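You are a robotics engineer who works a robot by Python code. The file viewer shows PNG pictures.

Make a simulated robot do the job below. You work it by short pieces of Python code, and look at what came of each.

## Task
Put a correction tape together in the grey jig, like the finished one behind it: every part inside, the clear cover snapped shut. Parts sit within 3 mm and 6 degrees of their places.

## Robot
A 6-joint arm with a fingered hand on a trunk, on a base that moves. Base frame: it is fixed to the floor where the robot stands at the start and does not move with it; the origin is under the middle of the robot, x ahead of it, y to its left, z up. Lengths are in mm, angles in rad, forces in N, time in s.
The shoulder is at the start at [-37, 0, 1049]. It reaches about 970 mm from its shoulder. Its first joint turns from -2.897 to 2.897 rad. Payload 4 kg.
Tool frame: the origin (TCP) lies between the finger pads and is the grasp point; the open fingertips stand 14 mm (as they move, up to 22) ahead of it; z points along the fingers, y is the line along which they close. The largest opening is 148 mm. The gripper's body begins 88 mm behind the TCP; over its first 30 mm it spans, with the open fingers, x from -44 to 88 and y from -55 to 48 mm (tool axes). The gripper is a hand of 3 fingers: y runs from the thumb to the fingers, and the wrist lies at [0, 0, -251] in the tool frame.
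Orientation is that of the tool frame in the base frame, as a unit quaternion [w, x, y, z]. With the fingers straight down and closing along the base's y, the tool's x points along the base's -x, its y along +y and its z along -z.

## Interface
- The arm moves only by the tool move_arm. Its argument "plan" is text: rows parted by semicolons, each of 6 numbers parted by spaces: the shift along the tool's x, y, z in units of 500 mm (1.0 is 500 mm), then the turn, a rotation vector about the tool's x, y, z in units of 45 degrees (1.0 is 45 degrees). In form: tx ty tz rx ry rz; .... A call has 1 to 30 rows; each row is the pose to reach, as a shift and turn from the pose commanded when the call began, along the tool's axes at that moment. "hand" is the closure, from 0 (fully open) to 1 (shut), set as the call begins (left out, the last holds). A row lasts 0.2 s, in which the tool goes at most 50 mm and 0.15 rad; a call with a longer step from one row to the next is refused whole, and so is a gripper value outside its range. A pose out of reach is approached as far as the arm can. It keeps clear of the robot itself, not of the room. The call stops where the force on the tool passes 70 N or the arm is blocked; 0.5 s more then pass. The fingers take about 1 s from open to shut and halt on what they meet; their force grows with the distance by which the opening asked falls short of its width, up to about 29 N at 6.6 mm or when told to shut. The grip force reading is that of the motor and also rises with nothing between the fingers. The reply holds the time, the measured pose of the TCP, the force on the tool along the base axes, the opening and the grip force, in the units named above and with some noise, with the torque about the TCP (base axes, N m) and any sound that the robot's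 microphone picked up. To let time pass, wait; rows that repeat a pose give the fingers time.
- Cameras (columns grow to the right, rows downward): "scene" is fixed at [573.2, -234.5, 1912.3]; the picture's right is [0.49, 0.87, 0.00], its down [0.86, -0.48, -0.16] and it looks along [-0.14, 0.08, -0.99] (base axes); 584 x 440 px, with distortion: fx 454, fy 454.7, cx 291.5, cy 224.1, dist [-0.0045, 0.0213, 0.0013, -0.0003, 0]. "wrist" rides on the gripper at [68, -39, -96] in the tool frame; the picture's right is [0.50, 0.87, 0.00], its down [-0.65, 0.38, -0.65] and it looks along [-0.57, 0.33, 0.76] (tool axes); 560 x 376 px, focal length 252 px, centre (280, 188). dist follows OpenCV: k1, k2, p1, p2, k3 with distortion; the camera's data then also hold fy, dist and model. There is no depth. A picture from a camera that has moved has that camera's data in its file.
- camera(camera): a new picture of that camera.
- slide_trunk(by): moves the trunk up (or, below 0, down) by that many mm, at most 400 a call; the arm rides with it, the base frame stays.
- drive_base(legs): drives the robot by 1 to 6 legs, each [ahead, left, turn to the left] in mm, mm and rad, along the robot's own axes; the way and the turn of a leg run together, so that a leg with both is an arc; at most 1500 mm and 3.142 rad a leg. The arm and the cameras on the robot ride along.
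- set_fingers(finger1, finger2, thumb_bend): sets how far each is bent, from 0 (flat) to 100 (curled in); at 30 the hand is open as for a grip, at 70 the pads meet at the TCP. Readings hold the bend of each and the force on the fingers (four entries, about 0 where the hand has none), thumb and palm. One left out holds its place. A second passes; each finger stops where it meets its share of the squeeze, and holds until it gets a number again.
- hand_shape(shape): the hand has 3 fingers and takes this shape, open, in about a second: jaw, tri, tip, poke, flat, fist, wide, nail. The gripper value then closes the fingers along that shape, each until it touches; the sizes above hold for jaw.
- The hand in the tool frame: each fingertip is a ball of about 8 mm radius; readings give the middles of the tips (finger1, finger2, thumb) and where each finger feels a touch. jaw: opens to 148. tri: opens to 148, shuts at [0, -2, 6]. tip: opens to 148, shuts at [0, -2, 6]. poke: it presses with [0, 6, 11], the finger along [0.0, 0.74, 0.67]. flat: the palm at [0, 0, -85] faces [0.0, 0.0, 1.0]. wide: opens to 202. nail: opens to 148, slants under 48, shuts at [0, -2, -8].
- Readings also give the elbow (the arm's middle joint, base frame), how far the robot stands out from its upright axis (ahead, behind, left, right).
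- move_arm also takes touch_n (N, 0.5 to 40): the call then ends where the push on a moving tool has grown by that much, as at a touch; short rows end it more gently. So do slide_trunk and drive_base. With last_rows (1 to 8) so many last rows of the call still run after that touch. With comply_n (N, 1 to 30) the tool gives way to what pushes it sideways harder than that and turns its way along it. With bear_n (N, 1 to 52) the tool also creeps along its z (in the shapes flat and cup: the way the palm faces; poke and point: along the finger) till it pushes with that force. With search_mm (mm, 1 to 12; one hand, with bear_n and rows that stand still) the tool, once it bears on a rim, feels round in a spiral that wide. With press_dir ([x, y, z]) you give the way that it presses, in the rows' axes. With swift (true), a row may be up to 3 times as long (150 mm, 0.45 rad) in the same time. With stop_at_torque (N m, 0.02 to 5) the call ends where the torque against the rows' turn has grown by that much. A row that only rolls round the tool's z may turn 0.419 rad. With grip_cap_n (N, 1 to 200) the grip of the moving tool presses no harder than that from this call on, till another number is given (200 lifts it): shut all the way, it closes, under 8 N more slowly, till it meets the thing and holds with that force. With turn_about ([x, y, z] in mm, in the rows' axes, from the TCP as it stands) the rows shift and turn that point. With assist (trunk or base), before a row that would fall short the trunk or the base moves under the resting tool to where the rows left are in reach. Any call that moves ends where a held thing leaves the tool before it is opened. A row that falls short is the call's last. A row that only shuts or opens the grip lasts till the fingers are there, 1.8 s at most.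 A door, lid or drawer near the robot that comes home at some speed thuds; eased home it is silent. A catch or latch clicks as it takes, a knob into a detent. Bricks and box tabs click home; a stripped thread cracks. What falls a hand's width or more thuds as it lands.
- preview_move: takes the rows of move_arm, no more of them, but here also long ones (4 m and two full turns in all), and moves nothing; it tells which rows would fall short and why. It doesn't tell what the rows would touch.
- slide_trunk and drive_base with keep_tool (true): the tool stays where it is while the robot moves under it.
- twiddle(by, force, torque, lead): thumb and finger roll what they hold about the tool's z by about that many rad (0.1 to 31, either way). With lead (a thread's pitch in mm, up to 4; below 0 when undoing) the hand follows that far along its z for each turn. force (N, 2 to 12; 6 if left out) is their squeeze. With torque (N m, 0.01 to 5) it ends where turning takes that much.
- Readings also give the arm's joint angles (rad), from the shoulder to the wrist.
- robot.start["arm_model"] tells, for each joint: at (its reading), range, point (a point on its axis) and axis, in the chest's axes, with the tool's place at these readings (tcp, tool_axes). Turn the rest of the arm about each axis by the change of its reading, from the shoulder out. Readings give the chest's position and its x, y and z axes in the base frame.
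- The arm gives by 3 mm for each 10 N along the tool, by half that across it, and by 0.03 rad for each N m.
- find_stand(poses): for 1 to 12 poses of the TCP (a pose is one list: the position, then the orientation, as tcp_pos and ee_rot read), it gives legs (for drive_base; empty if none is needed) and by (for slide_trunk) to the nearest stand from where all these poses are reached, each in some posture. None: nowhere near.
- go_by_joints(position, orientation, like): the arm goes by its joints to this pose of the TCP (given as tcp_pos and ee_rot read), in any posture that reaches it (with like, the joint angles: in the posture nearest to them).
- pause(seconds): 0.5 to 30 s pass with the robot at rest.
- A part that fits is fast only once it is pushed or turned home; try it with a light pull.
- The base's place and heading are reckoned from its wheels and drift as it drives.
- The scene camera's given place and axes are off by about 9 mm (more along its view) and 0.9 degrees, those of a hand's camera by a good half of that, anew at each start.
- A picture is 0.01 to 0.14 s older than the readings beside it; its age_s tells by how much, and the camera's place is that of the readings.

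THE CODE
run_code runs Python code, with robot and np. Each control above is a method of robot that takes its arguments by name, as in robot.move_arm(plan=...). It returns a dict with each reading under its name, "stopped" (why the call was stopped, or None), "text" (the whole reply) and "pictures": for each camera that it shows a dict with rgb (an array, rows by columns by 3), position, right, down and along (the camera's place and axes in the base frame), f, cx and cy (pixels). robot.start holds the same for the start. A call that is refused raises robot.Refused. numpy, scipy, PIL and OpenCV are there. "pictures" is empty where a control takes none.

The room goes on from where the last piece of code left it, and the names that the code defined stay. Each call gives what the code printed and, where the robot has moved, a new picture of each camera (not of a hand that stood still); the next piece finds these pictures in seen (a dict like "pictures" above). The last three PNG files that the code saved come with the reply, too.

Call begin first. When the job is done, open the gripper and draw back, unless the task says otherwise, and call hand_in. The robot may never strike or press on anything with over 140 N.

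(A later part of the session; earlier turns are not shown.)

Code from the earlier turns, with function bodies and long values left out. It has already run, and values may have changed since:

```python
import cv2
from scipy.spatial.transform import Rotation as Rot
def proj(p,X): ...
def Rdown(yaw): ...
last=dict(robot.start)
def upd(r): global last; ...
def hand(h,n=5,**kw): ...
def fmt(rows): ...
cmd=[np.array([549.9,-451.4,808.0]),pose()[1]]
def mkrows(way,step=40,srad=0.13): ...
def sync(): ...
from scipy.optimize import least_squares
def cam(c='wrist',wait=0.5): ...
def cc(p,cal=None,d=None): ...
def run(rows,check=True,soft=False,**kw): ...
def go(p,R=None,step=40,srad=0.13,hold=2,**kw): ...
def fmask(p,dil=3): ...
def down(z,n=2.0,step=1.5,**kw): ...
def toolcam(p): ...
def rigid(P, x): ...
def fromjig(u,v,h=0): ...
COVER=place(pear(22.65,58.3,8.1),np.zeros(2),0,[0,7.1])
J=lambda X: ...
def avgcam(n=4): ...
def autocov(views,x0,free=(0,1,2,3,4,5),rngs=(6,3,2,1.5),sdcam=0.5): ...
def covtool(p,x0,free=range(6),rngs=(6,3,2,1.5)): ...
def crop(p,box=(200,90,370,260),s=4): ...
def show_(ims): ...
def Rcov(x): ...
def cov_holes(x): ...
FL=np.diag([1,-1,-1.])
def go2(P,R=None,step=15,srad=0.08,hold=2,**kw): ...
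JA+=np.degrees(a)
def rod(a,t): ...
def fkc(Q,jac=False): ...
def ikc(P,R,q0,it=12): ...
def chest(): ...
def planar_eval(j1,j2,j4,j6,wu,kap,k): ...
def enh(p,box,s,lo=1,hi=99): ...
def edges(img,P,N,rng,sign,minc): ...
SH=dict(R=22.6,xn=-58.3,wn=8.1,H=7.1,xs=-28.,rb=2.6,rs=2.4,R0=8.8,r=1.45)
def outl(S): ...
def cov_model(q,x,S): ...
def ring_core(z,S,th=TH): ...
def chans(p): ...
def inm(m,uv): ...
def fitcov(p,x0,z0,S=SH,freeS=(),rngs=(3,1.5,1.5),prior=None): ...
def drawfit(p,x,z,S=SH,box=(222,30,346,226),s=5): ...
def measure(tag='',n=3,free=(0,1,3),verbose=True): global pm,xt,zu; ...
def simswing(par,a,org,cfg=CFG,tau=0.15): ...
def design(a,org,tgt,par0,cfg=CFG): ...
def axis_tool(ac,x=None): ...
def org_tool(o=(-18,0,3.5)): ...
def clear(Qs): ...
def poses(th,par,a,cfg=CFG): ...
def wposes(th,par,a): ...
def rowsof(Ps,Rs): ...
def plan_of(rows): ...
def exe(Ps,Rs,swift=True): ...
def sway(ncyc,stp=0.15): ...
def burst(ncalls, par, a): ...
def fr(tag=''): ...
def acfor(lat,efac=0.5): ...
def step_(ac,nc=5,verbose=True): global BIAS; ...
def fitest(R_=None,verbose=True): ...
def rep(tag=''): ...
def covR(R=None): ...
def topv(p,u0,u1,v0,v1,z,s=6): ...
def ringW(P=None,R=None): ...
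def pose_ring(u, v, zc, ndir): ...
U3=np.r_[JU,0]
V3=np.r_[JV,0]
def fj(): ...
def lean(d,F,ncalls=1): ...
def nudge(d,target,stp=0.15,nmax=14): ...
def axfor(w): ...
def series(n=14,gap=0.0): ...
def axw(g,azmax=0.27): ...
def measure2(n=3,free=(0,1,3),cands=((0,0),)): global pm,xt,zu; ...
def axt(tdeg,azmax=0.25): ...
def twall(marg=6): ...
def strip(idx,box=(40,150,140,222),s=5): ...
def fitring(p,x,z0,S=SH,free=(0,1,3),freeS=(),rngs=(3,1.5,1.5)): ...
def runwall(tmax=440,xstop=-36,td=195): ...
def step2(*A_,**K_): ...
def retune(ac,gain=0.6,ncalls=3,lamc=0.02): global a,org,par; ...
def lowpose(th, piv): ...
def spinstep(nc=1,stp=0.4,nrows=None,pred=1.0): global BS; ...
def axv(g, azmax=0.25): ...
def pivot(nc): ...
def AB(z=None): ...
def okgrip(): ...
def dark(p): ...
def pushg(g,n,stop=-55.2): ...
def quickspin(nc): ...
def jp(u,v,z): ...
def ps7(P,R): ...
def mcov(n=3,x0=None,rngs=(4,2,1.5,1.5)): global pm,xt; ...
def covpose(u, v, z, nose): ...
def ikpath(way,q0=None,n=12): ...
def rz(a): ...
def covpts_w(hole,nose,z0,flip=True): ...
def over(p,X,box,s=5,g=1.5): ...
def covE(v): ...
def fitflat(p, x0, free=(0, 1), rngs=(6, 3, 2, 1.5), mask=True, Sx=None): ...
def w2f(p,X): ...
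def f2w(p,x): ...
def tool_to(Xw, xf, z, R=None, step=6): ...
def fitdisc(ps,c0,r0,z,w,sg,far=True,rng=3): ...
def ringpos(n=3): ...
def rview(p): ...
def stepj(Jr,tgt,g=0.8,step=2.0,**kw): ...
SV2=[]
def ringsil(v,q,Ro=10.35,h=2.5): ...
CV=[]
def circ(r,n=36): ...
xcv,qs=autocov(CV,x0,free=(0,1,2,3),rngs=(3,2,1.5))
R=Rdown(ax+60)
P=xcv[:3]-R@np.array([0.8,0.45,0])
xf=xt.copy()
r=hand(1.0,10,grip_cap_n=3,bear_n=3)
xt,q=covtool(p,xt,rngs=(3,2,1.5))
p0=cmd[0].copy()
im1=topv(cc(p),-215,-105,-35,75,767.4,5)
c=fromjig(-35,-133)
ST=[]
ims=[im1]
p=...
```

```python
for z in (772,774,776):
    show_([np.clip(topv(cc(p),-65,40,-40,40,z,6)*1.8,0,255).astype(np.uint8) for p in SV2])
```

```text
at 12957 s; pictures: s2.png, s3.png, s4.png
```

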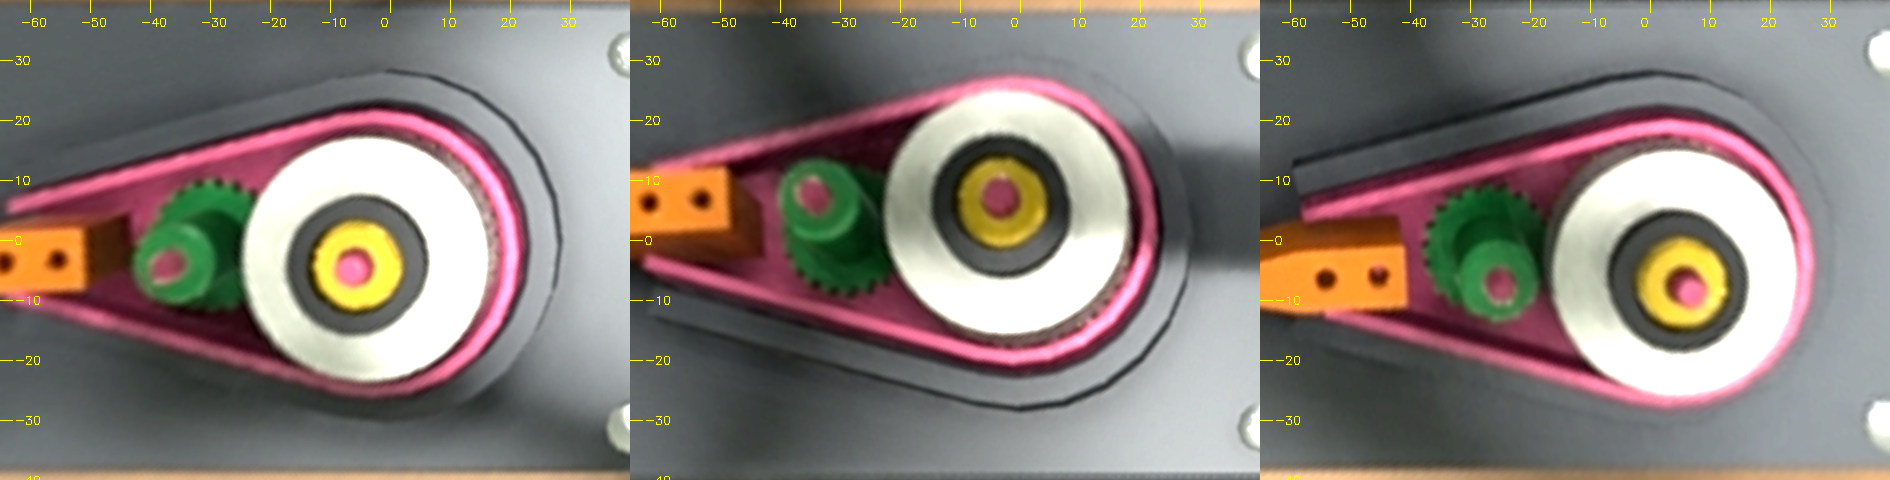

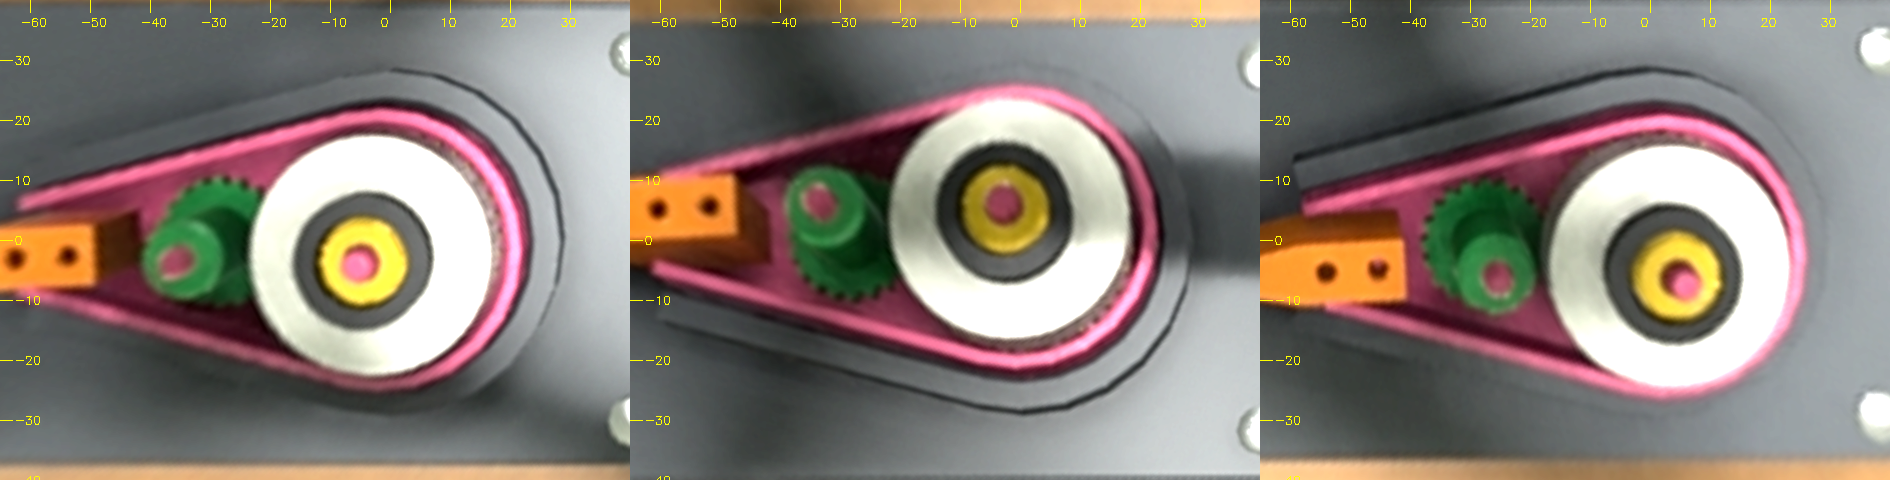

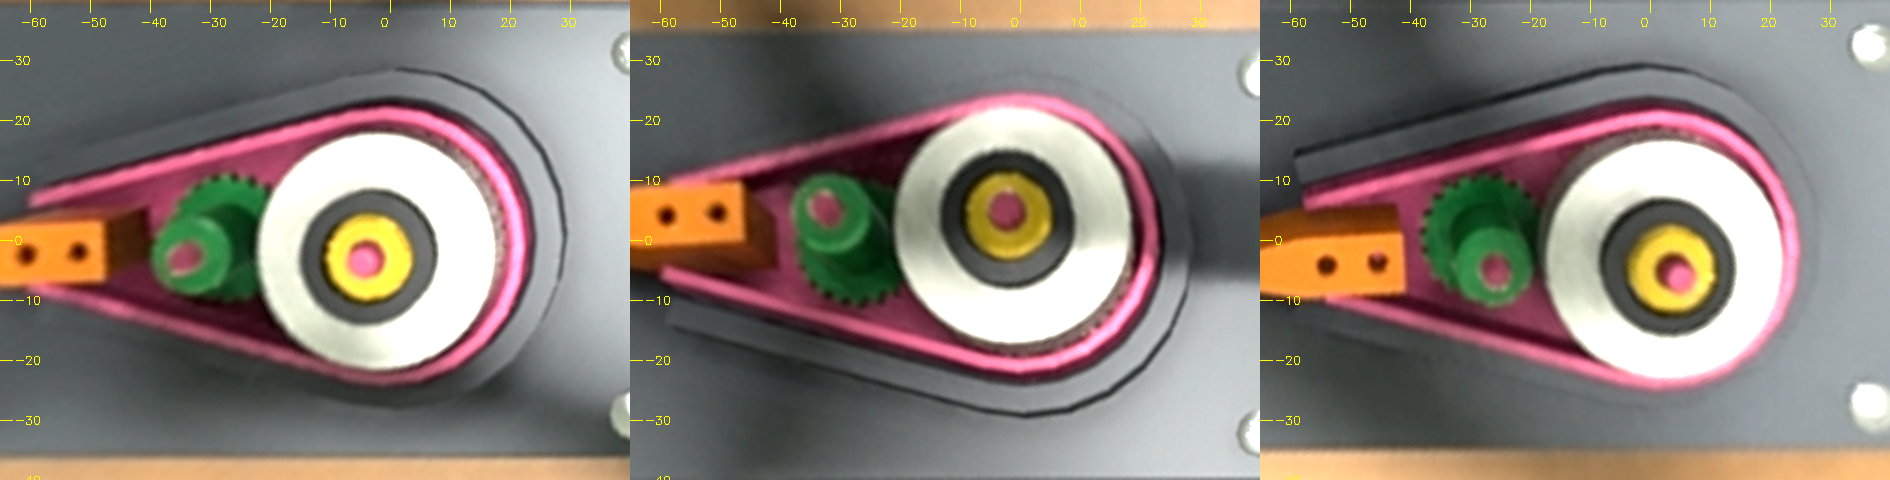

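```python
c=fromjig(-35,-133); go([c[0],c[1],830],-20); 
c=fromjig(-151,8); go([c[0],c[1],830],88); go([c[0],c[1],800],88)
pa=avgcam(3); go([c[0],c[1],800],28); pb=avgcam(3); go([c[0],c[1],800],88)
xcv,qs=autocov([pa,pb],np.r_[jp(-151.5,8.5,760.6),np.radians(28.1),0,0],free=(0,1,2,3),rngs=(3,2,1.5)); print(J(xcv[:3]),np.degrees(xcv[3]))
ax=np.degrees(xcv[3]); R=Rdown(ax+60); P=xcv[:3]-R@np.array([0.2,0.0,0])
hand(0.655,6); go([P[0],P[1],775],R,step=8)
def cov_in_tool(p,xw):
    Rf=FL@cc(p)['Rt'].T@Rcov(xw); return np.r_[w2f(p,xw[:3]),np.arctan2(Rf[1,0],Rf[0,0]),0,0]
p=avgcam(3); xt,q=covtool(p,cov_in_tool(p,xcv),free=(0,1,3),rngs=(3,2,1.5))
# reach check for the stand
Rs=Rdown(JA+60); way=[(cmd[0]+[0,0,3],cmd[1]),(jp(-125,-95,778),Rdown(115)),(jp(-17,-129.7,778),Rs)]
rows=[np.r_[cmd[1].T@(a-cmd[0])/500,Rot.from_matrix(cmd[1].T@b).as_rotvec()/(np.pi/4)] for a,b in way]
print(robot.preview_move(plan=fmt(rows))['text'])
```

```text
cov n [[257, 18, 17], [214, 19, 16]] med 0.20
[-150.5    8.1  760.2] 28.55852497143656
  cov n [[166, 20, 20]] med 0.16
  in tool: hole -1.7 -0.1 rim z 14.1 yaw 149.7 tilt [0. 0.]
every row is in reach
fingertips at the last pose, as now bent (base frame): [[416.0, -449.0, 783.0], [458.0, -410.0, 784.0], [471.0, -466.0, 783.0]]
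at 12975 s; pictures: scene, wrist
```

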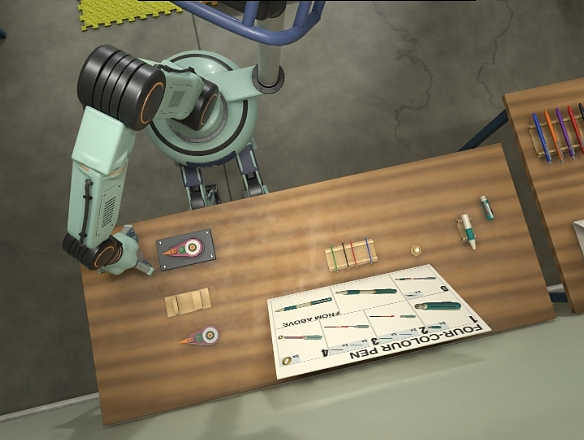

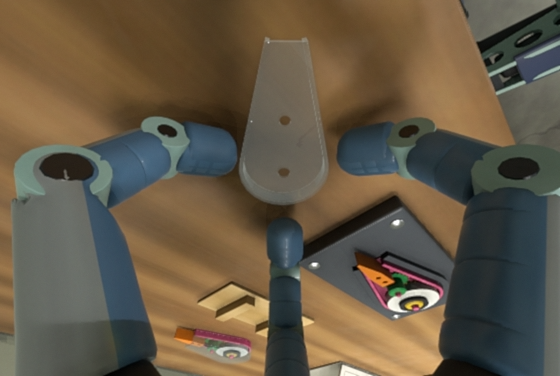

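```python
P=cmd[0]+R@np.array([-1.3,0.3,0])
go([P[0],P[1],770],R,step=4)
down(757,2.5,0.6)
r=hand(1.0,8,grip_cap_n=3,bear_n=4); sync(); print(r['fingertips'],r['finger forces'],r['tcp_pos'])
p0=cmd[0].copy(); T=jp(-17,-129.7,783)-Rs@np.array([-0.9,-1.4,0])
rows=mkrows([(p0+[0,0,6],cmd[1]),],3)+[]
way=[(p0+[0,0,4],cmd[1]),(p0+[0,0,10],cmd[1]),(jp(-135,-95,783),Rdown(115)),(T,Rs)]
rows=mkrows(way,14,0.09); print(len(rows))
run(rows+[rows[-1]]*2,soft=True); print(last['stopped'],last['finger forces'],last['joint angles'])
p=cam(wait=0); xt0=np.r_[-0.9,1.4,-2.5,np.radians(-150.5),0,0]
if not last['stopped']:
    down(772,1.5,1.0)
    hand(0.62,5)
    sync(); p0=cmd[0].copy(); go2(p0+[0,0,14],step=3,hold=2)
xt,q=covtool(p,xt0,rngs=(5,3,2,1.5))
show_([over(q,np.vstack([rigid(COVER,xt)]+[h[::2] for h in cov_holes(xt)]),np.array((160,0,400,240)),4,1.5)])
```

```text
down: [279.4, -528.9, 761.5] [0.0, 0.8, 0.7] stopped in row 15: the force on the tool changed by as much as was asked; the commanded pose now lies on the row's line, as far along as the tool got
[[25.9, 14.1, -7.8], [-24.9, 14.2, -7.4], [0.4, -31.4, -8.5]] [2.3, 2.3, 0.1, 0.0, 3.6, 0.0] [278.5, -529.0, 758.6]
19
None [1.5, 1.5, 0.0, 0.0, 1.8, 0.1] [0.227, 0.194, 0.0, 1.915, 0.068, 0.808, -2.88]
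down: [450.0, -440.3, 772.8] [0.1, -0.5, 1.1] None
  cov n [[230, 22, 1]] med 0.14
  in tool: hole -0.8 -1.3 rim z 1.7 yaw 150.3 tilt [2.5 0.6]
at 12992 s; pictures: scene, wrist, s5.png
```

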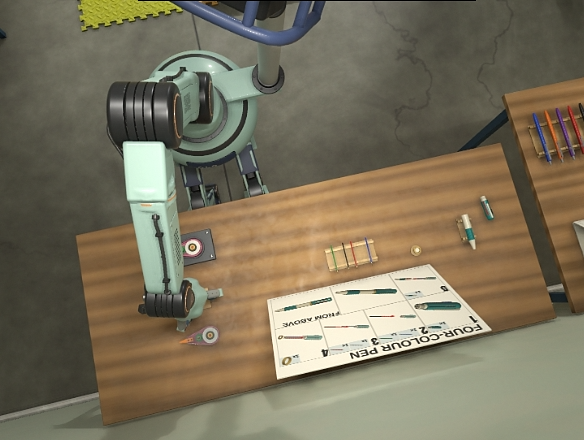

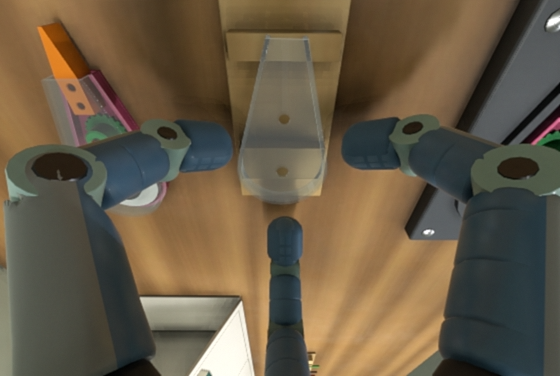

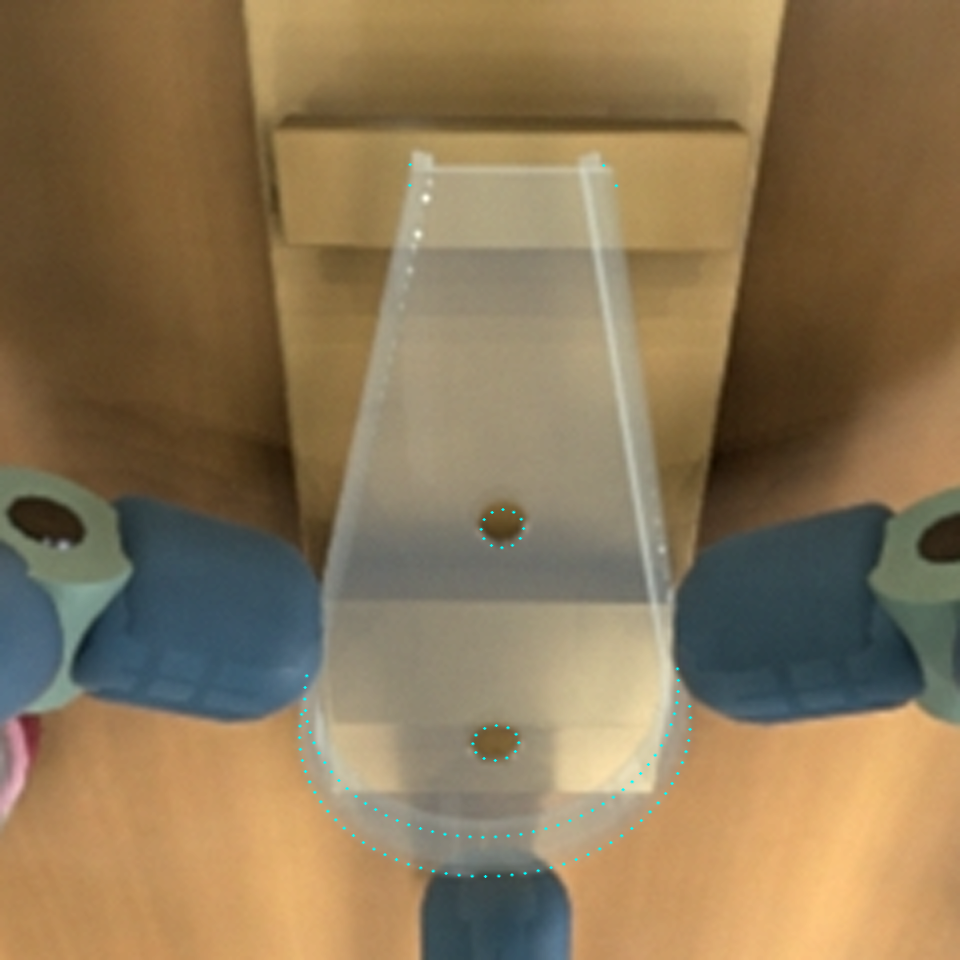

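```python
hand(0.655,5)
p=avgcam(3); xw=np.r_[jp(-17,-129.7,771),np.radians(JA),0,0]
xt,q=covtool(p,cov_in_tool(p,xw),free=(0,1,3),rngs=(4,3,2,1.5)); print(J(f2w(p,xt)),last['tcp_pos'],cmd[0])
im0=over(q,np.vstack([rigid(COVER,xt)]+[h[::2] for h in cov_holes(xt)]),np.array((160,0,400,240)),4,1.3)
R=cmd[1].copy(); P=cmd[0]+R@np.array([xt[0]+0.4,-xt[1]+0.6,0])
go([P[0],P[1],778],R,step=4)
down(767.0,2.0,0.8)
p=avgcam(3); xt,q=covtool(p,cov_in_tool(p,xw),free=(0,1,3),rngs=(4,3,2,1.5)); print(last['tcp_pos'],last['fingertips'],last['finger forces'],last['mean force'])
show_([im0,over(q,np.vstack([rigid(COVER,xt)]+[h[::2] for h in cov_holes(xt)]),np.array((160,0,400,240)),4,1.3)])
```

```text
cov n [[257, 20, 20]] med 0.28
  in tool: hole -2.0 -0.8 rim z 14.2 yaw 150.6 tilt [0. 0.]
[ -16.3 -129.6  771. ] [448.9, -440.7, 784.6] [ 449.9 -440.3  786.5]
down: [451.5, -439.8, 766.6] [-0.2, 0.5, 0.3] None
  cov n [[239, 22, 22]] med 0.36
  in tool: hole -0.4 -0.3 rim z -4.6 yaw 150.9 tilt [0. 0.]
[451.5, -439.8, 766.6] [[28.9, 17.0, -4.9], [-28.7, 16.8, -6.6], [-0.1, -32.7, -6.2]] [0.0, 0.0, 0.1, 0.0, 0.0, 0.0] [0.51, -0.33, -0.01]
at 12999 s; pictures: scene, wrist, s6.png
```

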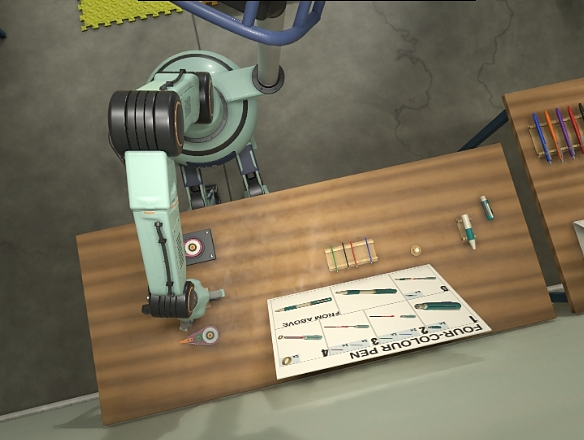

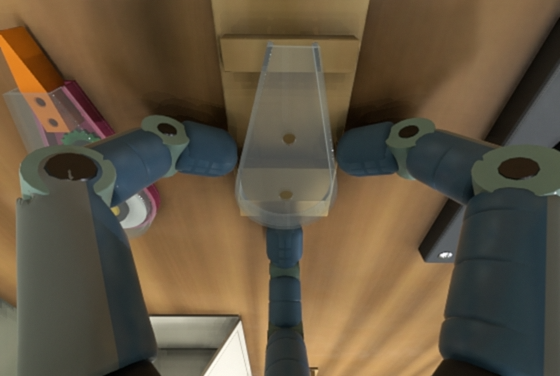

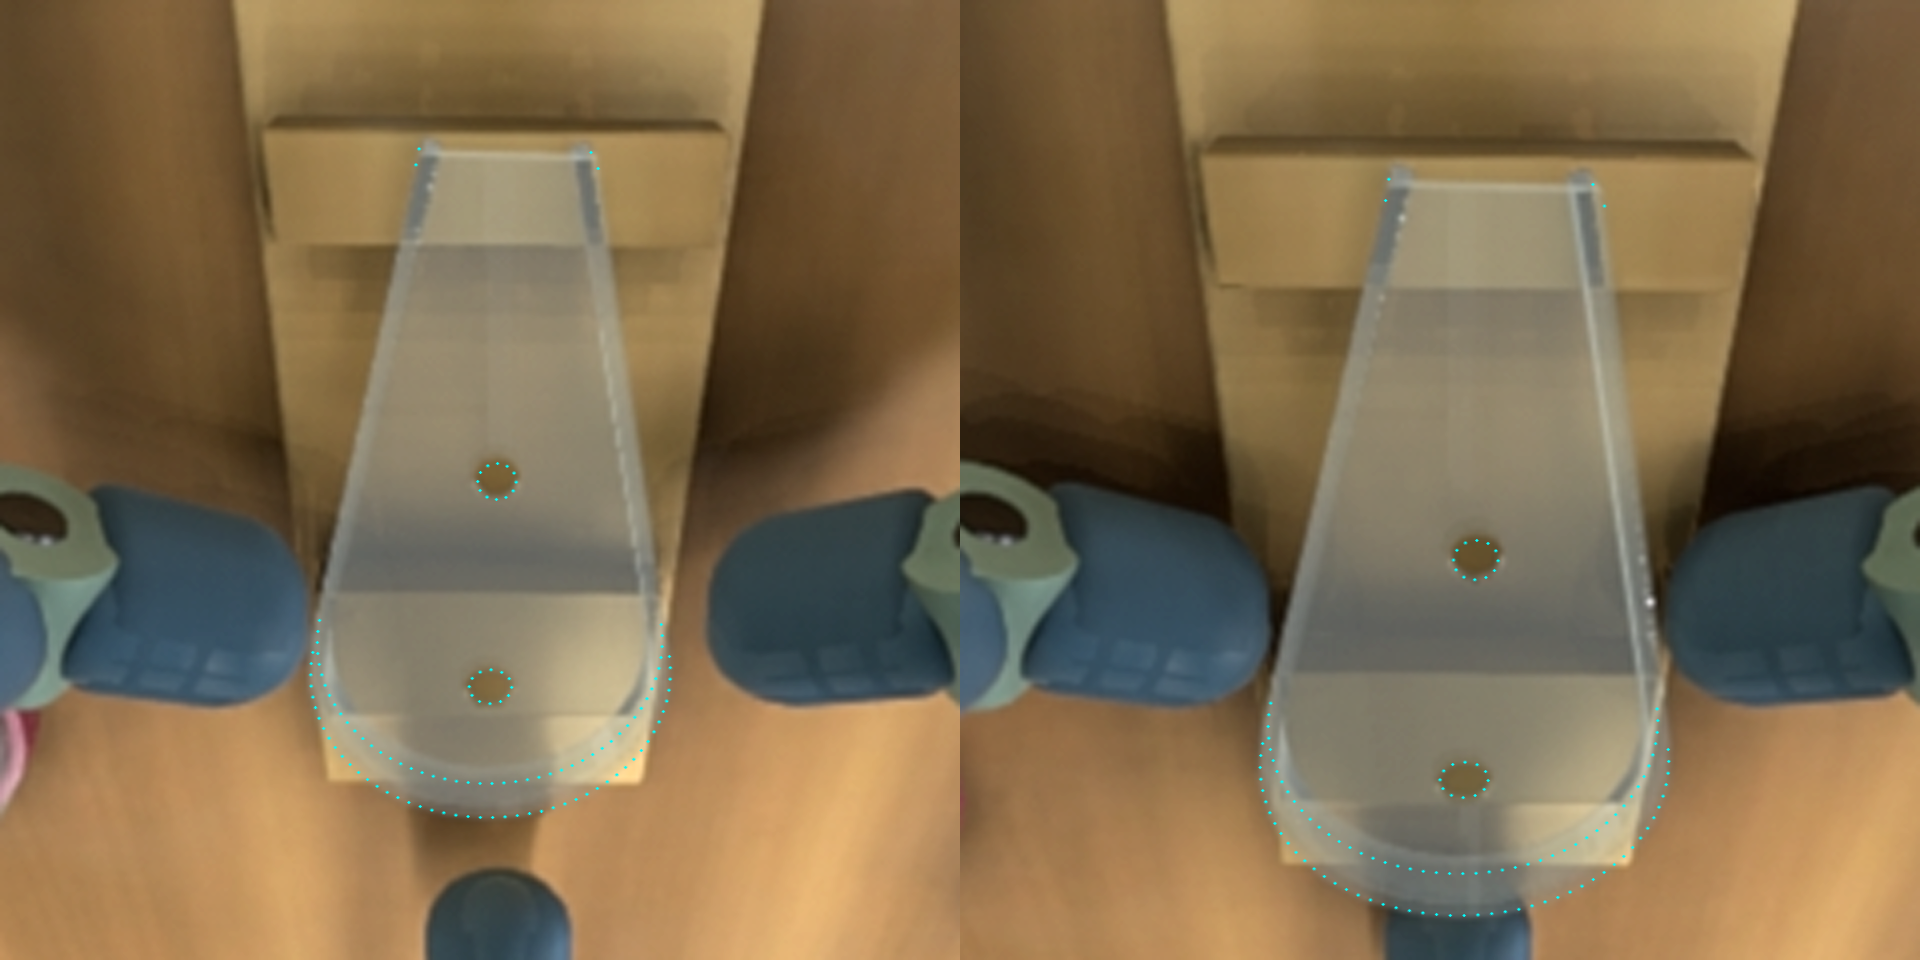

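```python
go2(cmd[0]+[0,0,1.7],step=0.6,hold=3); print(last['tcp_pos'])
r=hand(1.0,10,grip_cap_n=3); print(r['fingertips'],r['finger forces'],r['tcp_pos'],r['touch'],r['mean force'])
go2(cmd[0]+[0,0,3.5],step=0.7,hold=3); print(last['tcp_pos'],last['mean force'])
xt[2]=3
for k in range(6):
    p=avgcam(3); xt,q=covtool(p,xt,rngs=(3,2,1.5)); print(last['time_s'],last['fingertips'],last['finger forces']); upd(robot.pause(seconds=3))
show_([over(q,np.vstack([rigid(COVER,xt)]+[h[::2] for h in cov_holes(xt)]),np.array((160,0,400,240)),4,1.3)])
```

```text
[451.6, -439.6, 767.3]
[[25.3, 14.9, -8.1], [-22.8, 14.3, -7.9], [-0.2, -31.4, -8.0]] [2.8, 1.4, 0.0, 0.1, 2.8, 0.0] [451.5, -439.7, 767.3] [[21.3, 10.9, -7.9], [-18.4, 9.9, -8.0], [1.9, -25.0, -8.1]] [-0.18, -0.17, 0.08]
[451.2, -440.3, 772.1] [-0.26, 0.09, -0.14]
  cov n [[234, 16, 12]] med 0.17
  in tool: hole 0.0 -2.2 rim z -5.9 yaw 150.9 tilt [-1.7  0.8]
13004.8 [[25.3, 14.9, -8.1], [-23.3, 12.6, -9.1], [0.5, -32.2, -7.6]] [2.3, 2.0, 0.1, 0.1, 2.3, 0.1]
  cov n [[229, 15, 5]] med 0.14
  in tool: hole -0.2 -2.2 rim z -5.8 yaw 151.1 tilt [-0.9 -0.6]
13008.3 [[25.3, 14.9, -8.1], [-24.0, 13.0, -8.8], [0.5, -32.2, -7.6]] [2.3, 1.5, 0.1, 0.0, 2.3, 0.0]
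  cov n [[229, 15, 3]] med 0.15
  in tool: hole -0.2 -2.5 rim z -5.8 yaw 151.0 tilt [-0.6 -1.2]
13011.8 [[25.5, 14.2, -8.0], [-23.9, 12.4, -8.7], [0.5, -32.2, -7.6]] [2.6, 1.6, 0.1, 0.1, 2.9, 0.0]
  cov n [[226, 10, 1]] med 0.15
  in tool: hole -0.2 -2.5 rim z -5.8 yaw 150.9 tilt [-0.4 -1.1]
13015.4 [[25.5, 14.2, -8.0], [-23.9, 12.4, -8.7], [0.5, -32.2, -7.6]] [2.5, 1.6, 0.0, 0.0, 2.8, 0.1]
  cov n [[231, 13, 6]] med 0.15
  in tool: hole -0.1 -2.4 rim z -5.8 yaw 150.5 tilt [-1.  -0.6]
13018.9 [[25.5, 14.2, -8.0], [-22.5, 12.8, -8.7], [0.5, -32.2, -7.6]] [2.7, 1.5, 0.0, 0.0, 2.5, 0.1]
  cov n [[231, 15, 1]] med 0.15
  in tool: hole -0.2 -2.4 rim z -5.7 yaw 151.3 tilt [-0.3 -1.5]
13022.4 [[25.6, 15.3, -7.7], [-24.2, 12.2, -7.6], [0.5, -32.2, -7.6]] [1.9, 1.5, 0.0, 0.0, 2.2, 0.0]
at 13025 s; pictures: scene, wrist, s0.png
```

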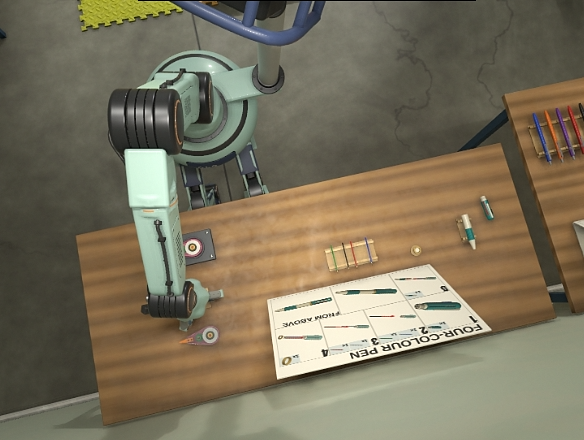

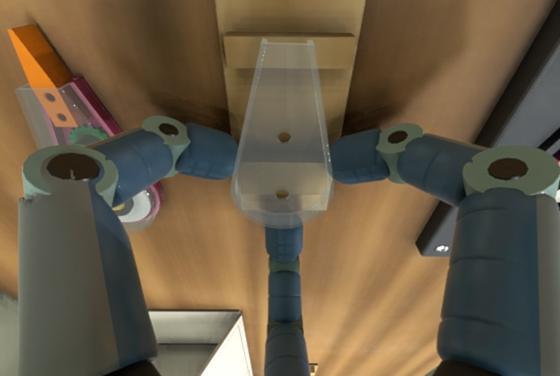

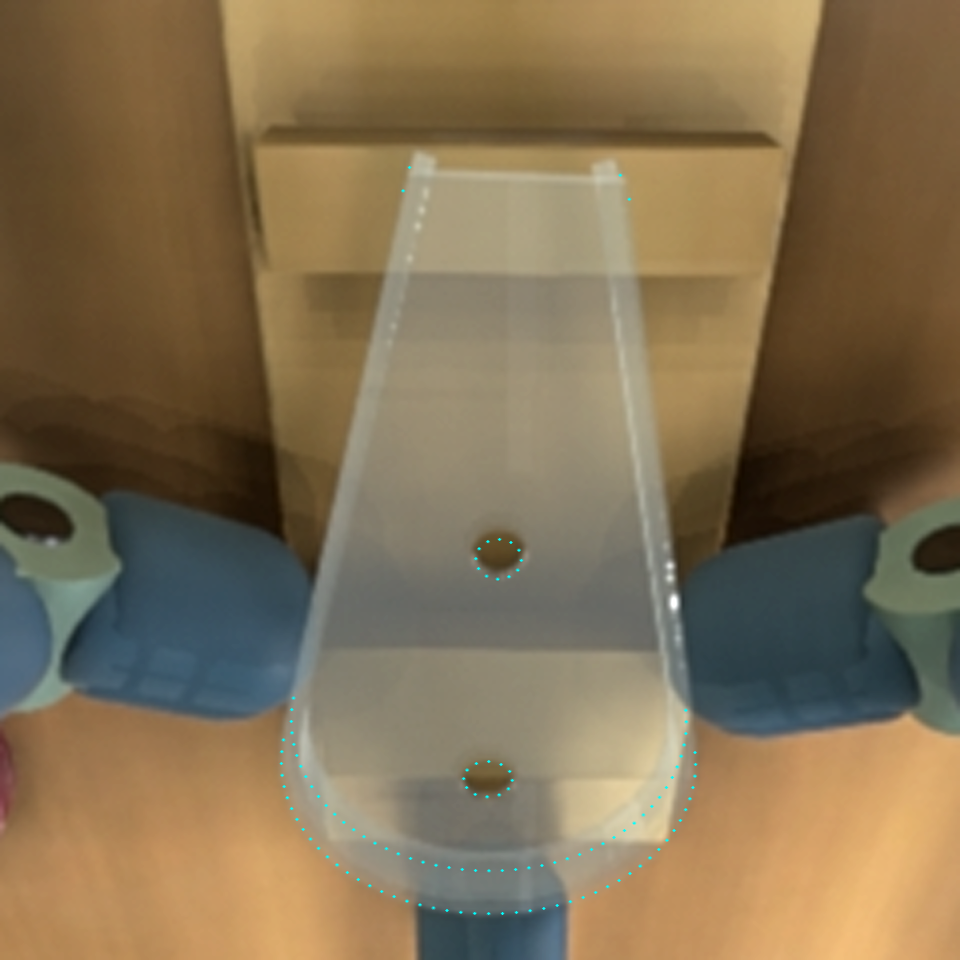

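```python
def cov_model2(q,x,S):
    Rc=Rcov(x); C=Rc.T@(np.array(q['position'])-x[:3]); H=S['H']
    P,N=outl(S); top=((C[:2]-P)*N).sum(1)<0
    z=np.where(top,H,0.); z[-9:]=np.where(top[-9:],H,H-1.6); P=P.copy(); P[-9:,1]*=0.7
    kd=np.zeros(len(P)); kd[-9:]=3
    P3=[np.c_[P,z]]; N3=[np.c_[N,np.zeros(len(N))]]; kind=[kd]
    for k,(cx,r) in enumerate(((0,S['rb']),(S['xs'],S['rs']))):
        n=circ(1,20); p_=n*r+[cx,0]; top=((C[:2]-p_)*n).sum(1)>0
        P3.append(np.c_[p_,np.where(top,H,H-1.6)]); N3.append(np.c_[n,np.zeros(len(n))]); kind.append(np.full(len(n),k+1))
    P3=np.vstack(P3); N3=np.vstack(N3); T3=np.c_[-N3[:,1],N3[:,0],N3[:,2]]
    uv=proj(q,rigid(P3,x)); t=proj(q,rigid(P3+0.05*T3,x))-uv; n=np.c_[t[:,1],-t[:,0]]; n/=np.linalg.norm(n,axis=1)[:,None]
    n*=np.sign((n*(proj(q,rigid(P3+0.05*N3,x))-uv)).sum(1))[:,None]
    return uv,n,np.concatenate(kind)
def covedges(p,q,x,S,rg,ch=None,m=None):
    uv,n,kd=cov_model2(q,x,S)
    ch=p['rgbf'][...,2]/40. if ch is None else ch
    sg=np.where((kd==1)|(kd==2),1,-1)[:,None]
    E,ok=edges(ch,uv,n*sg,rg,1,0.05); ok&=~inm(fmask(p,3) if m is None else m,uv); return E,n,ok,kd
for p in CV+[pa,pb]: pass
S2=dict(SH,H=7.1,xs=-28.0,xn=-58.3,rb=2.8,rs=2.3)
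keys=['R','xn','wn','xs','rb','rs','H']
sets=[(CV,np.r_[jp(-206.2,71.2,761),np.radians(-14.77),0,0]),([pa,pb],xcv.copy())]
xs_=[s[1].copy() for s in sets]; D=np.zeros((5,3))
def cams_(D):
    out=[];k=0
    for vs,_ in sets:
        o=[]
        for v in vs: q=cc(v); o.append(dict(q,position=q['position']+D[k])); k+=1
        out.append(o)
    return out
for rg in (2,1.5,1.5):
    Q=cams_(D); EE=[[covedges(p,q,x,S2,rg) for p,q in zip(vs,qs)] for (vs,_),qs,x in zip(sets,Q,xs_)]
    def f(v):
        S=dict(S2,**dict(zip(keys,v[:7]))); Q=cams_(v[15:].reshape(5,3)); o=[]
        for i in range(2):
            x=np.r_[v[7+4*i:11+4*i],0,0]
            for q,(E,n,ok,kd) in zip(Q[i],EE[i]): o.append((((cov_model2(q,x,S)[0]-E)*n).sum(1)/0.25)[ok])
        return np.concatenate(o+[v[15:]/0.4,[(v[6]-7.1)/0.3]])
    s=least_squares(f,np.r_[[S2[k] for k in keys],xs_[0][:4],xs_[1][:4],D.ravel()],loss='soft_l1',x_scale='jac'); v=s.x
    S2.update(zip(keys,v[:7])); xs_[0][:4]=v[7:11]; xs_[1][:4]=v[11:15]; D=v[15:].reshape(5,3)
print({k:round(S2[k],2) for k in keys},J(xs_[0][:3]),J(xs_[1][:3]),D.round(2),np.median(np.abs(s.fun))*.25)
```

```text
{'R': np.float64(22.55), 'xn': np.float64(-58.5), 'wn': np.float64(7.82), 'xs': np.float64(-28.12), 'rb': np.float64(3.03), 'rs': np.float64(2.44), 'H': np.float64(9.06)} [-206.7   71.2  758.3] [-150.7    8.   758.9] [[-0.32 -0.32  0.19]
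 [ 0.1   0.23 -0.02]
 [ 0.16  0.05 -0.16]
 [ 0.67  0.39 -1.13]
 [-0.67 -0.39  1.13]] 0.11841206637801924
at 13025 s; pictures: none, as the robot has not moved
```

```python
upd(robot.pause(seconds=0.5)); print(last['tcp_pos'],cmd[0],last['mean force'])
for k in range(12):
    go2(cmd[0]+[0,0,-0.8],step=0.4,hold=4); print(last['tcp_pos'],last['mean force'])
    if last['mean force'][2]>0.7 or last['tcp_pos'][2]<765: break
hand(0.655,6); print(last['tcp_pos'],last['fingertips'],last['finger forces'])
p_low=avgcam(4)
go2(cmd[0]+[0,0,18],step=2,hold=3); hand(0.0,5)
CS=[]; ims=[]
c=jp(-30,-129.7,0)
for y in (JA+60,JA-30,JA-120):
    go([c[0],c[1],805],y); go([c[0],c[1],797],y); CS.append(avgcam(4)); go([c[0],c[1],805],y)
    ims.append(topv(cc(CS[-1]),-85,15,-160,-100,778,6))
show_(ims)
```

```text
[451.2, -440.3, 772.0] [ 451.23 -439.37  772.2 ] [-0.05, 0.05, -0.05]
[451.0, -438.7, 770.0] [-0.1, -0.05, -0.11]
[450.8, -438.7, 768.6] [-0.21, 0.29, 0.05]
[450.8, -438.7, 768.6] [-0.01, 0.11, -0.18]
[451.5, -439.8, 768.8] [-0.14, -0.06, 0.21]
[450.1, -440.2, 767.2] [-0.67, -0.78, 0.65]
[450.9, -440.4, 766.8] [-0.64, -0.25, 0.37]
[451.0, -440.0, 766.3] [-0.35, -0.46, 0.85]
[451.2, -440.0, 766.3] [[29.4, 16.7, -6.7], [-29.3, 17.2, -6.7], [-0.1, -32.6, -5.7]] [0.1, 0.0, 0.0, 0.0, 0.4, 0.0]
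at 13055 s; pictures: scene, wrist, s1.png
```

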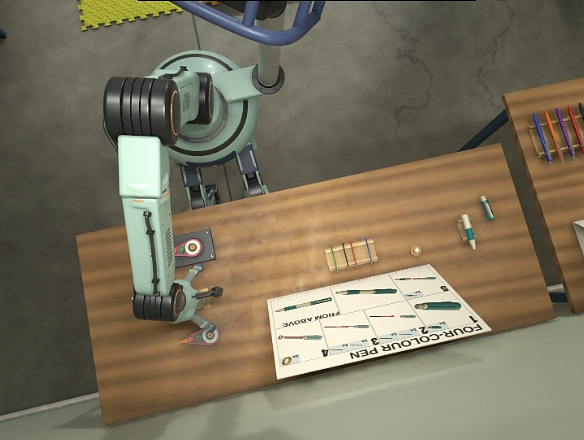

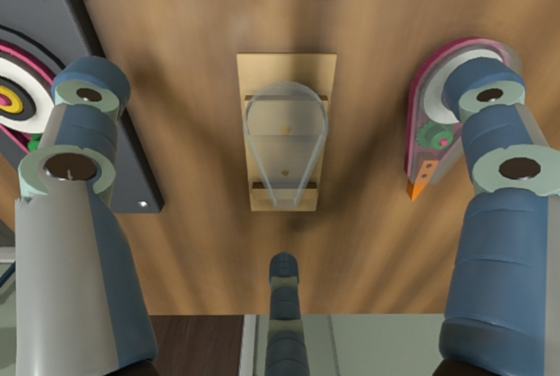

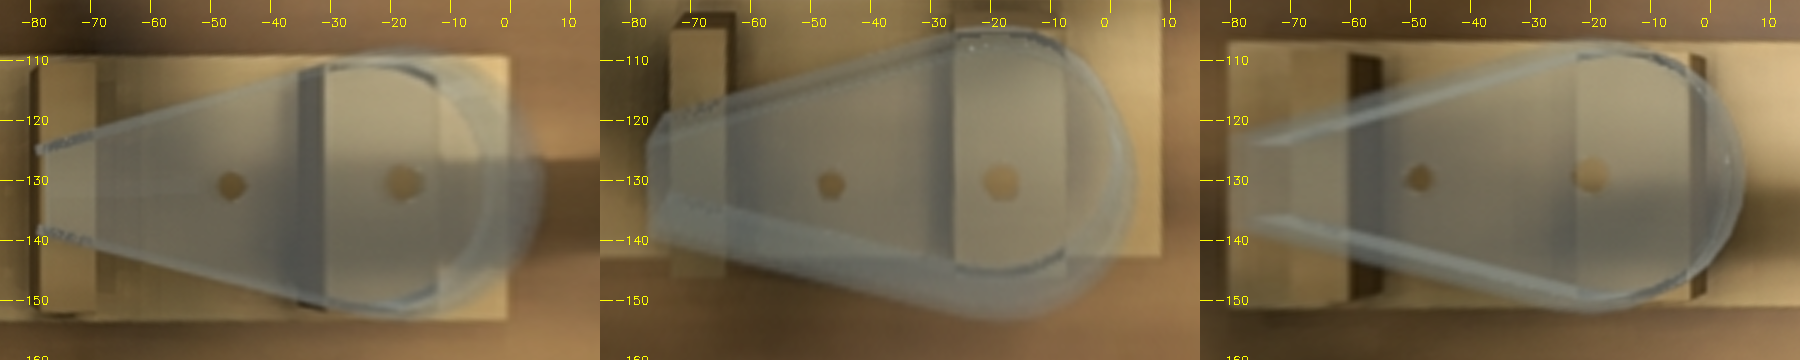

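```python
go([c[0],c[1],805],JA-30); T=jp(-18.5,-130,805); go(T,Rs)
hand(0.655,6); go([T[0],T[1],786],Rs,step=8)
p=avgcam(3); xw=np.r_[jp(-18.5,-130,771),np.radians(JA),0,0]
xt,q=covtool(p,cov_in_tool(p,xw),free=(0,1,3),rngs=(4,3,2,1.5)); print(J(f2w(p,xt)),last['tcp_pos'],cmd[0])
R=cmd[1].copy(); P=np.array(last['tcp_pos'])+R@np.array([xt[0]+0.3,-xt[1]+1.0,0])
go([P[0],P[1],778],R,step=4)
down(769.3,2.0,0.8)
for k in range(4):
    e=769.3-last['tcp_pos'][2]
    if abs(e)<0.45: break
    go2(cmd[0]+[0,0,0.7*e],step=0.5,hold=3); print(last['tcp_pos'])
p=avgcam(3); xt,q=covtool(p,cov_in_tool(p,xw),free=(0,1,3),rngs=(4,3,2,1.5)); print(last['tcp_pos'],last['fingertips'],last['finger forces'],last['mean force'])
r=hand(1.0,10,grip_cap_n=3); print(r['fingertips'],r['finger forces'],r['tcp_pos'],r['touch'],r['mean force'])
p_grip=avgcam(3); xt,q=covtool(p_grip,xt,rngs=(3,2,1.5))
go2(cmd[0]+[0,0,3.5],step=0.7,hold=3); print(last['tcp_pos'],last['mean force'])
for k in range(5):
    p=avgcam(3); xt,q=covtool(p,xt,rngs=(3,2,1.5)); print(last['time_s'],last['fingertips'],last['finger forces']); upd(robot.pause(seconds=4))
show_([over(q,np.vstack([rigid(COVER,xt)]+[h[::2] for h in cov_holes(xt)]),np.array((160,0,400,240)),4,1.3)])
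```

```text
cov n [[240, 20, 20]] med 0.31
  in tool: hole -2.5 1.6 rim z 14.2 yaw 148.6 tilt [0. 0.]
[ -17.9 -129.4  771. ] [449.7, -444.6, 785.1] [ 450.68 -442.67  786.  ]
down: [448.9, -443.0, 769.2] [-0.5, 0.5, -0.1] None
  cov n [[165, 11, 22]] med 0.36
  in tool: hole -2.1 0.9 rim z -1.5 yaw 148.2 tilt [0. 0.]
[448.9, -443.0, 769.3] [[29.3, 16.7, -5.8], [-29.2, 17.4, -5.7], [-0.3, -33.0, -5.6]] [0.0, 0.0, 0.1, 0.0, 0.0, 0.1] [0.14, 0.23, -0.27]
[[24.9, 14.4, -8.0], [-25.0, 14.0, -9.9], [0.5, -32.0, -7.2]] [2.2, 1.6, 0.0, 0.1, 1.4, 0.0] [448.8, -443.0, 769.3] [[19.2, 10.1, -7.7], [-18.7, 10.8, -9.1], [2.5, -26.1, -7.4]] [0.19, -0.17, 0.07]
  cov n [[194, 23, 22]] med 0.19
  in tool: hole -1.1 -0.8 rim z -4.6 yaw 147.3 tilt [-2.3  1.3]
[450.2, -442.0, 771.6] [-0.11, 0.01, -0.14]
  cov n [[203, 17, 22]] med 0.15
  in tool: hole -1.1 -1.0 rim z -4.3 yaw 147.8 tilt [-1.   0.3]
13075.2 [[24.9, 14.4, -8.0], [-25.3, 13.4, -7.6], [0.4, -32.5, -8.2]] [2.2, 1.9, 0.0, 0.0, 2.0, 0.0]
  cov n [[225, 16, 7]] med 0.15
  in tool: hole -1.1 -1.2 rim z -4.4 yaw 147.7 tilt [-0.9 -1. ]
13079.7 [[24.9, 14.4, -8.0], [-25.3, 13.4, -7.6], [-0.1, -32.4, -7.3]] [2.1, 1.9, 0.1, 0.1, 1.5, 0.0]
  cov n [[222, 22, 7]] med 0.16
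  in tool: hole -1.0 -1.3 rim z -4.3 yaw 146.7 tilt [-1.1 -0.7]
13084.2 [[24.4, 13.3, -8.4], [-24.7, 13.6, -7.9], [-0.1, -32.4, -7.3]] [2.7, 1.9, 0.0, 0.1, 2.0, 0.0]
  cov n [[227, 22, 13]] med 0.17
  in tool: hole -1.2 -1.3 rim z -4.2 yaw 147.6 tilt [-1.1 -0.4]
13088.8 [[25.3, 13.9, -8.3], [-24.4, 12.9, -8.4], [-0.1, -32.4, -7.3]] [2.4, 2.1, 0.0, 0.0, 1.9, 0.0]
  cov n [[195, 19, 17]] med 0.12
  in tool: hole -0.9 -1.5 rim z -4.2 yaw 147.0 tilt [-1.9  0.9]
13093.3 [[25.6, 12.2, -7.8], [-24.4, 12.9, -8.4], [-0.1, -32.4, -7.3]] [2.4, 1.9, 0.0, 0.0, 2.2, 0.0]
at 13097 s; pictures: scene, wrist, s2.png
```

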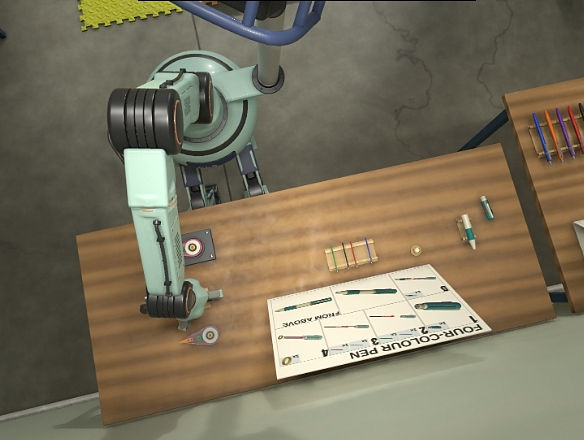

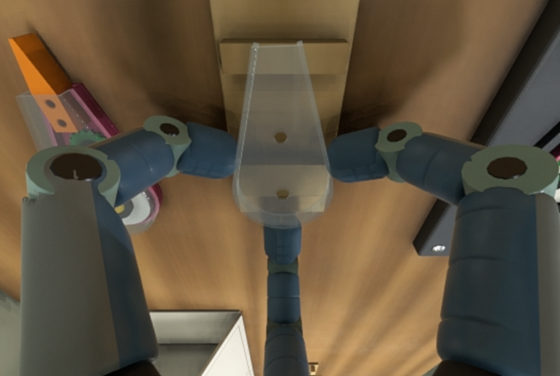

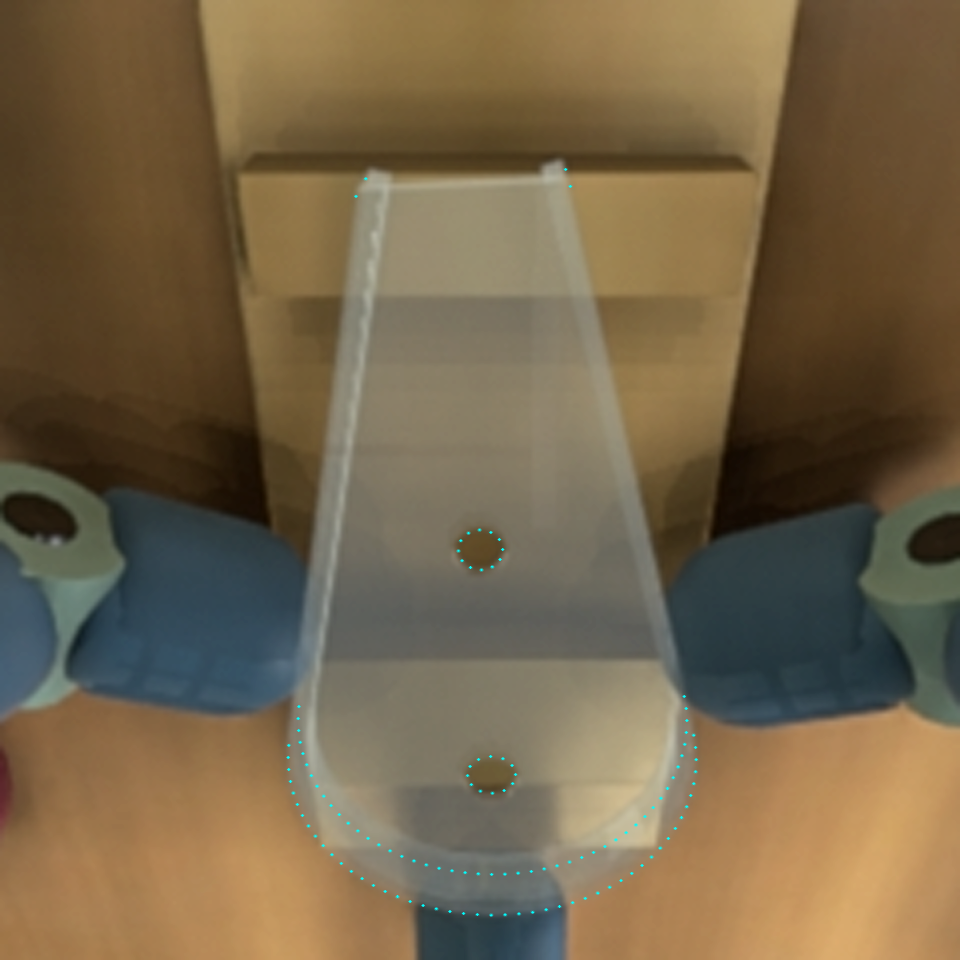

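```python
def fitcov2(p,x0,S,rngs=(3,2,1.5,1.5),free=range(6),q=None,m=None,ch=None,prior=None):
    q=toolcam(p) if q is None else q; x=np.array(x0,float); free=list(free); sc=np.array([1,1,1,.02,.02,.02])
    m=fmask(p,3) if m is None else m
    for rg in rngs:
        E,n,ok,kd=covedges(p,q,x,S,rg,ch,m)
        def f(v):
            xx=x.copy(); xx[free]=v; return np.r_[(((cov_model2(q,xx,S)[0]-E)*n).sum(1)/0.25)[ok],[] if prior is None else (xx-prior[0])/prior[1]]
        s=least_squares(f,x[free],loss='cauchy',x_scale=sc[free]); x[free]=s.x
    sd=np.sqrt(np.diag(np.linalg.inv(s.jac.T@s.jac)))
    top=rigid(np.array([[0,0,S['H']]]),x)[0]
    print('  top',top.round(2),np.degrees(x[3:]).round(1),[int((ok&(kd==k)).sum()) for k in range(4)],'med %.2f'%(np.median(np.abs(s.fun))*.25),'sd',sd[:3].round(2))
    return x,(E,ok)
def ov2(p,x,S,EO,box=(200,20,370,250),s=5,g=1.3,q=None):
    q=toolcam(p) if q is None else q; b=np.array(box); im=np.clip(crop(p,box,s)*g,0,255).astype(np.uint8)
    for U in (cov_model2(q,x,S)[0]-b[:2]+.5)*s: cv2.circle(im,(int(U[0]*16),int(U[1]*16)),18,(0,255,255),-1,cv2.LINE_AA,4)
    if EO is not None:
        for U in (EO[0][EO[1]]-b[:2]+.5)*s: cv2.circle(im,(int(U[0]*16),int(U[1]*16)),14,(255,0,0),-1,cv2.LINE_AA,4)
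    return im
ims=[]
for nm,pp in (('low',p_low),('grip',p_grip),('now',p)):
    x0=xt.copy(); x0[2]=(771-pp['tcp'][2]) if nm!='now' else 1.7
    if nm=='low': x0[3]=np.radians(-150)
    print(nm,'expected rim',x0[2]); x,EO=fitcov2(pp,x0,S2,rngs=(5,3,2,1.5)); print(x[:3]); ims.append(ov2(pp,x,S2,EO,s=4))
show_(ims)
```

```text
low expected rim 4.7999999999999545
  top [ 1.08  2.35 13.58] [-150.1   -0.1    0.3] [84, 20, 20, 9] med 0.17 sd [0.05 0.04 0.06]
[1.04 2.34 4.52]
grip expected rim 1.6000000000000227
  top [-0.57  1.35 12.36] [-147.3   -1.8    0.7] [79, 20, 20, 9] med 0.19 sd [0.06 0.05 0.07]
[-0.68  1.07  3.31]
now expected rim 1.7
  top [-0.33  1.96 12.04] [-147.    -1.7    0.3] [79, 20, 20, 8] med 0.19 sd [0.07 0.05 0.08]
[-0.39  1.69  2.98]
at 13097 s; pictures: s3.png
```

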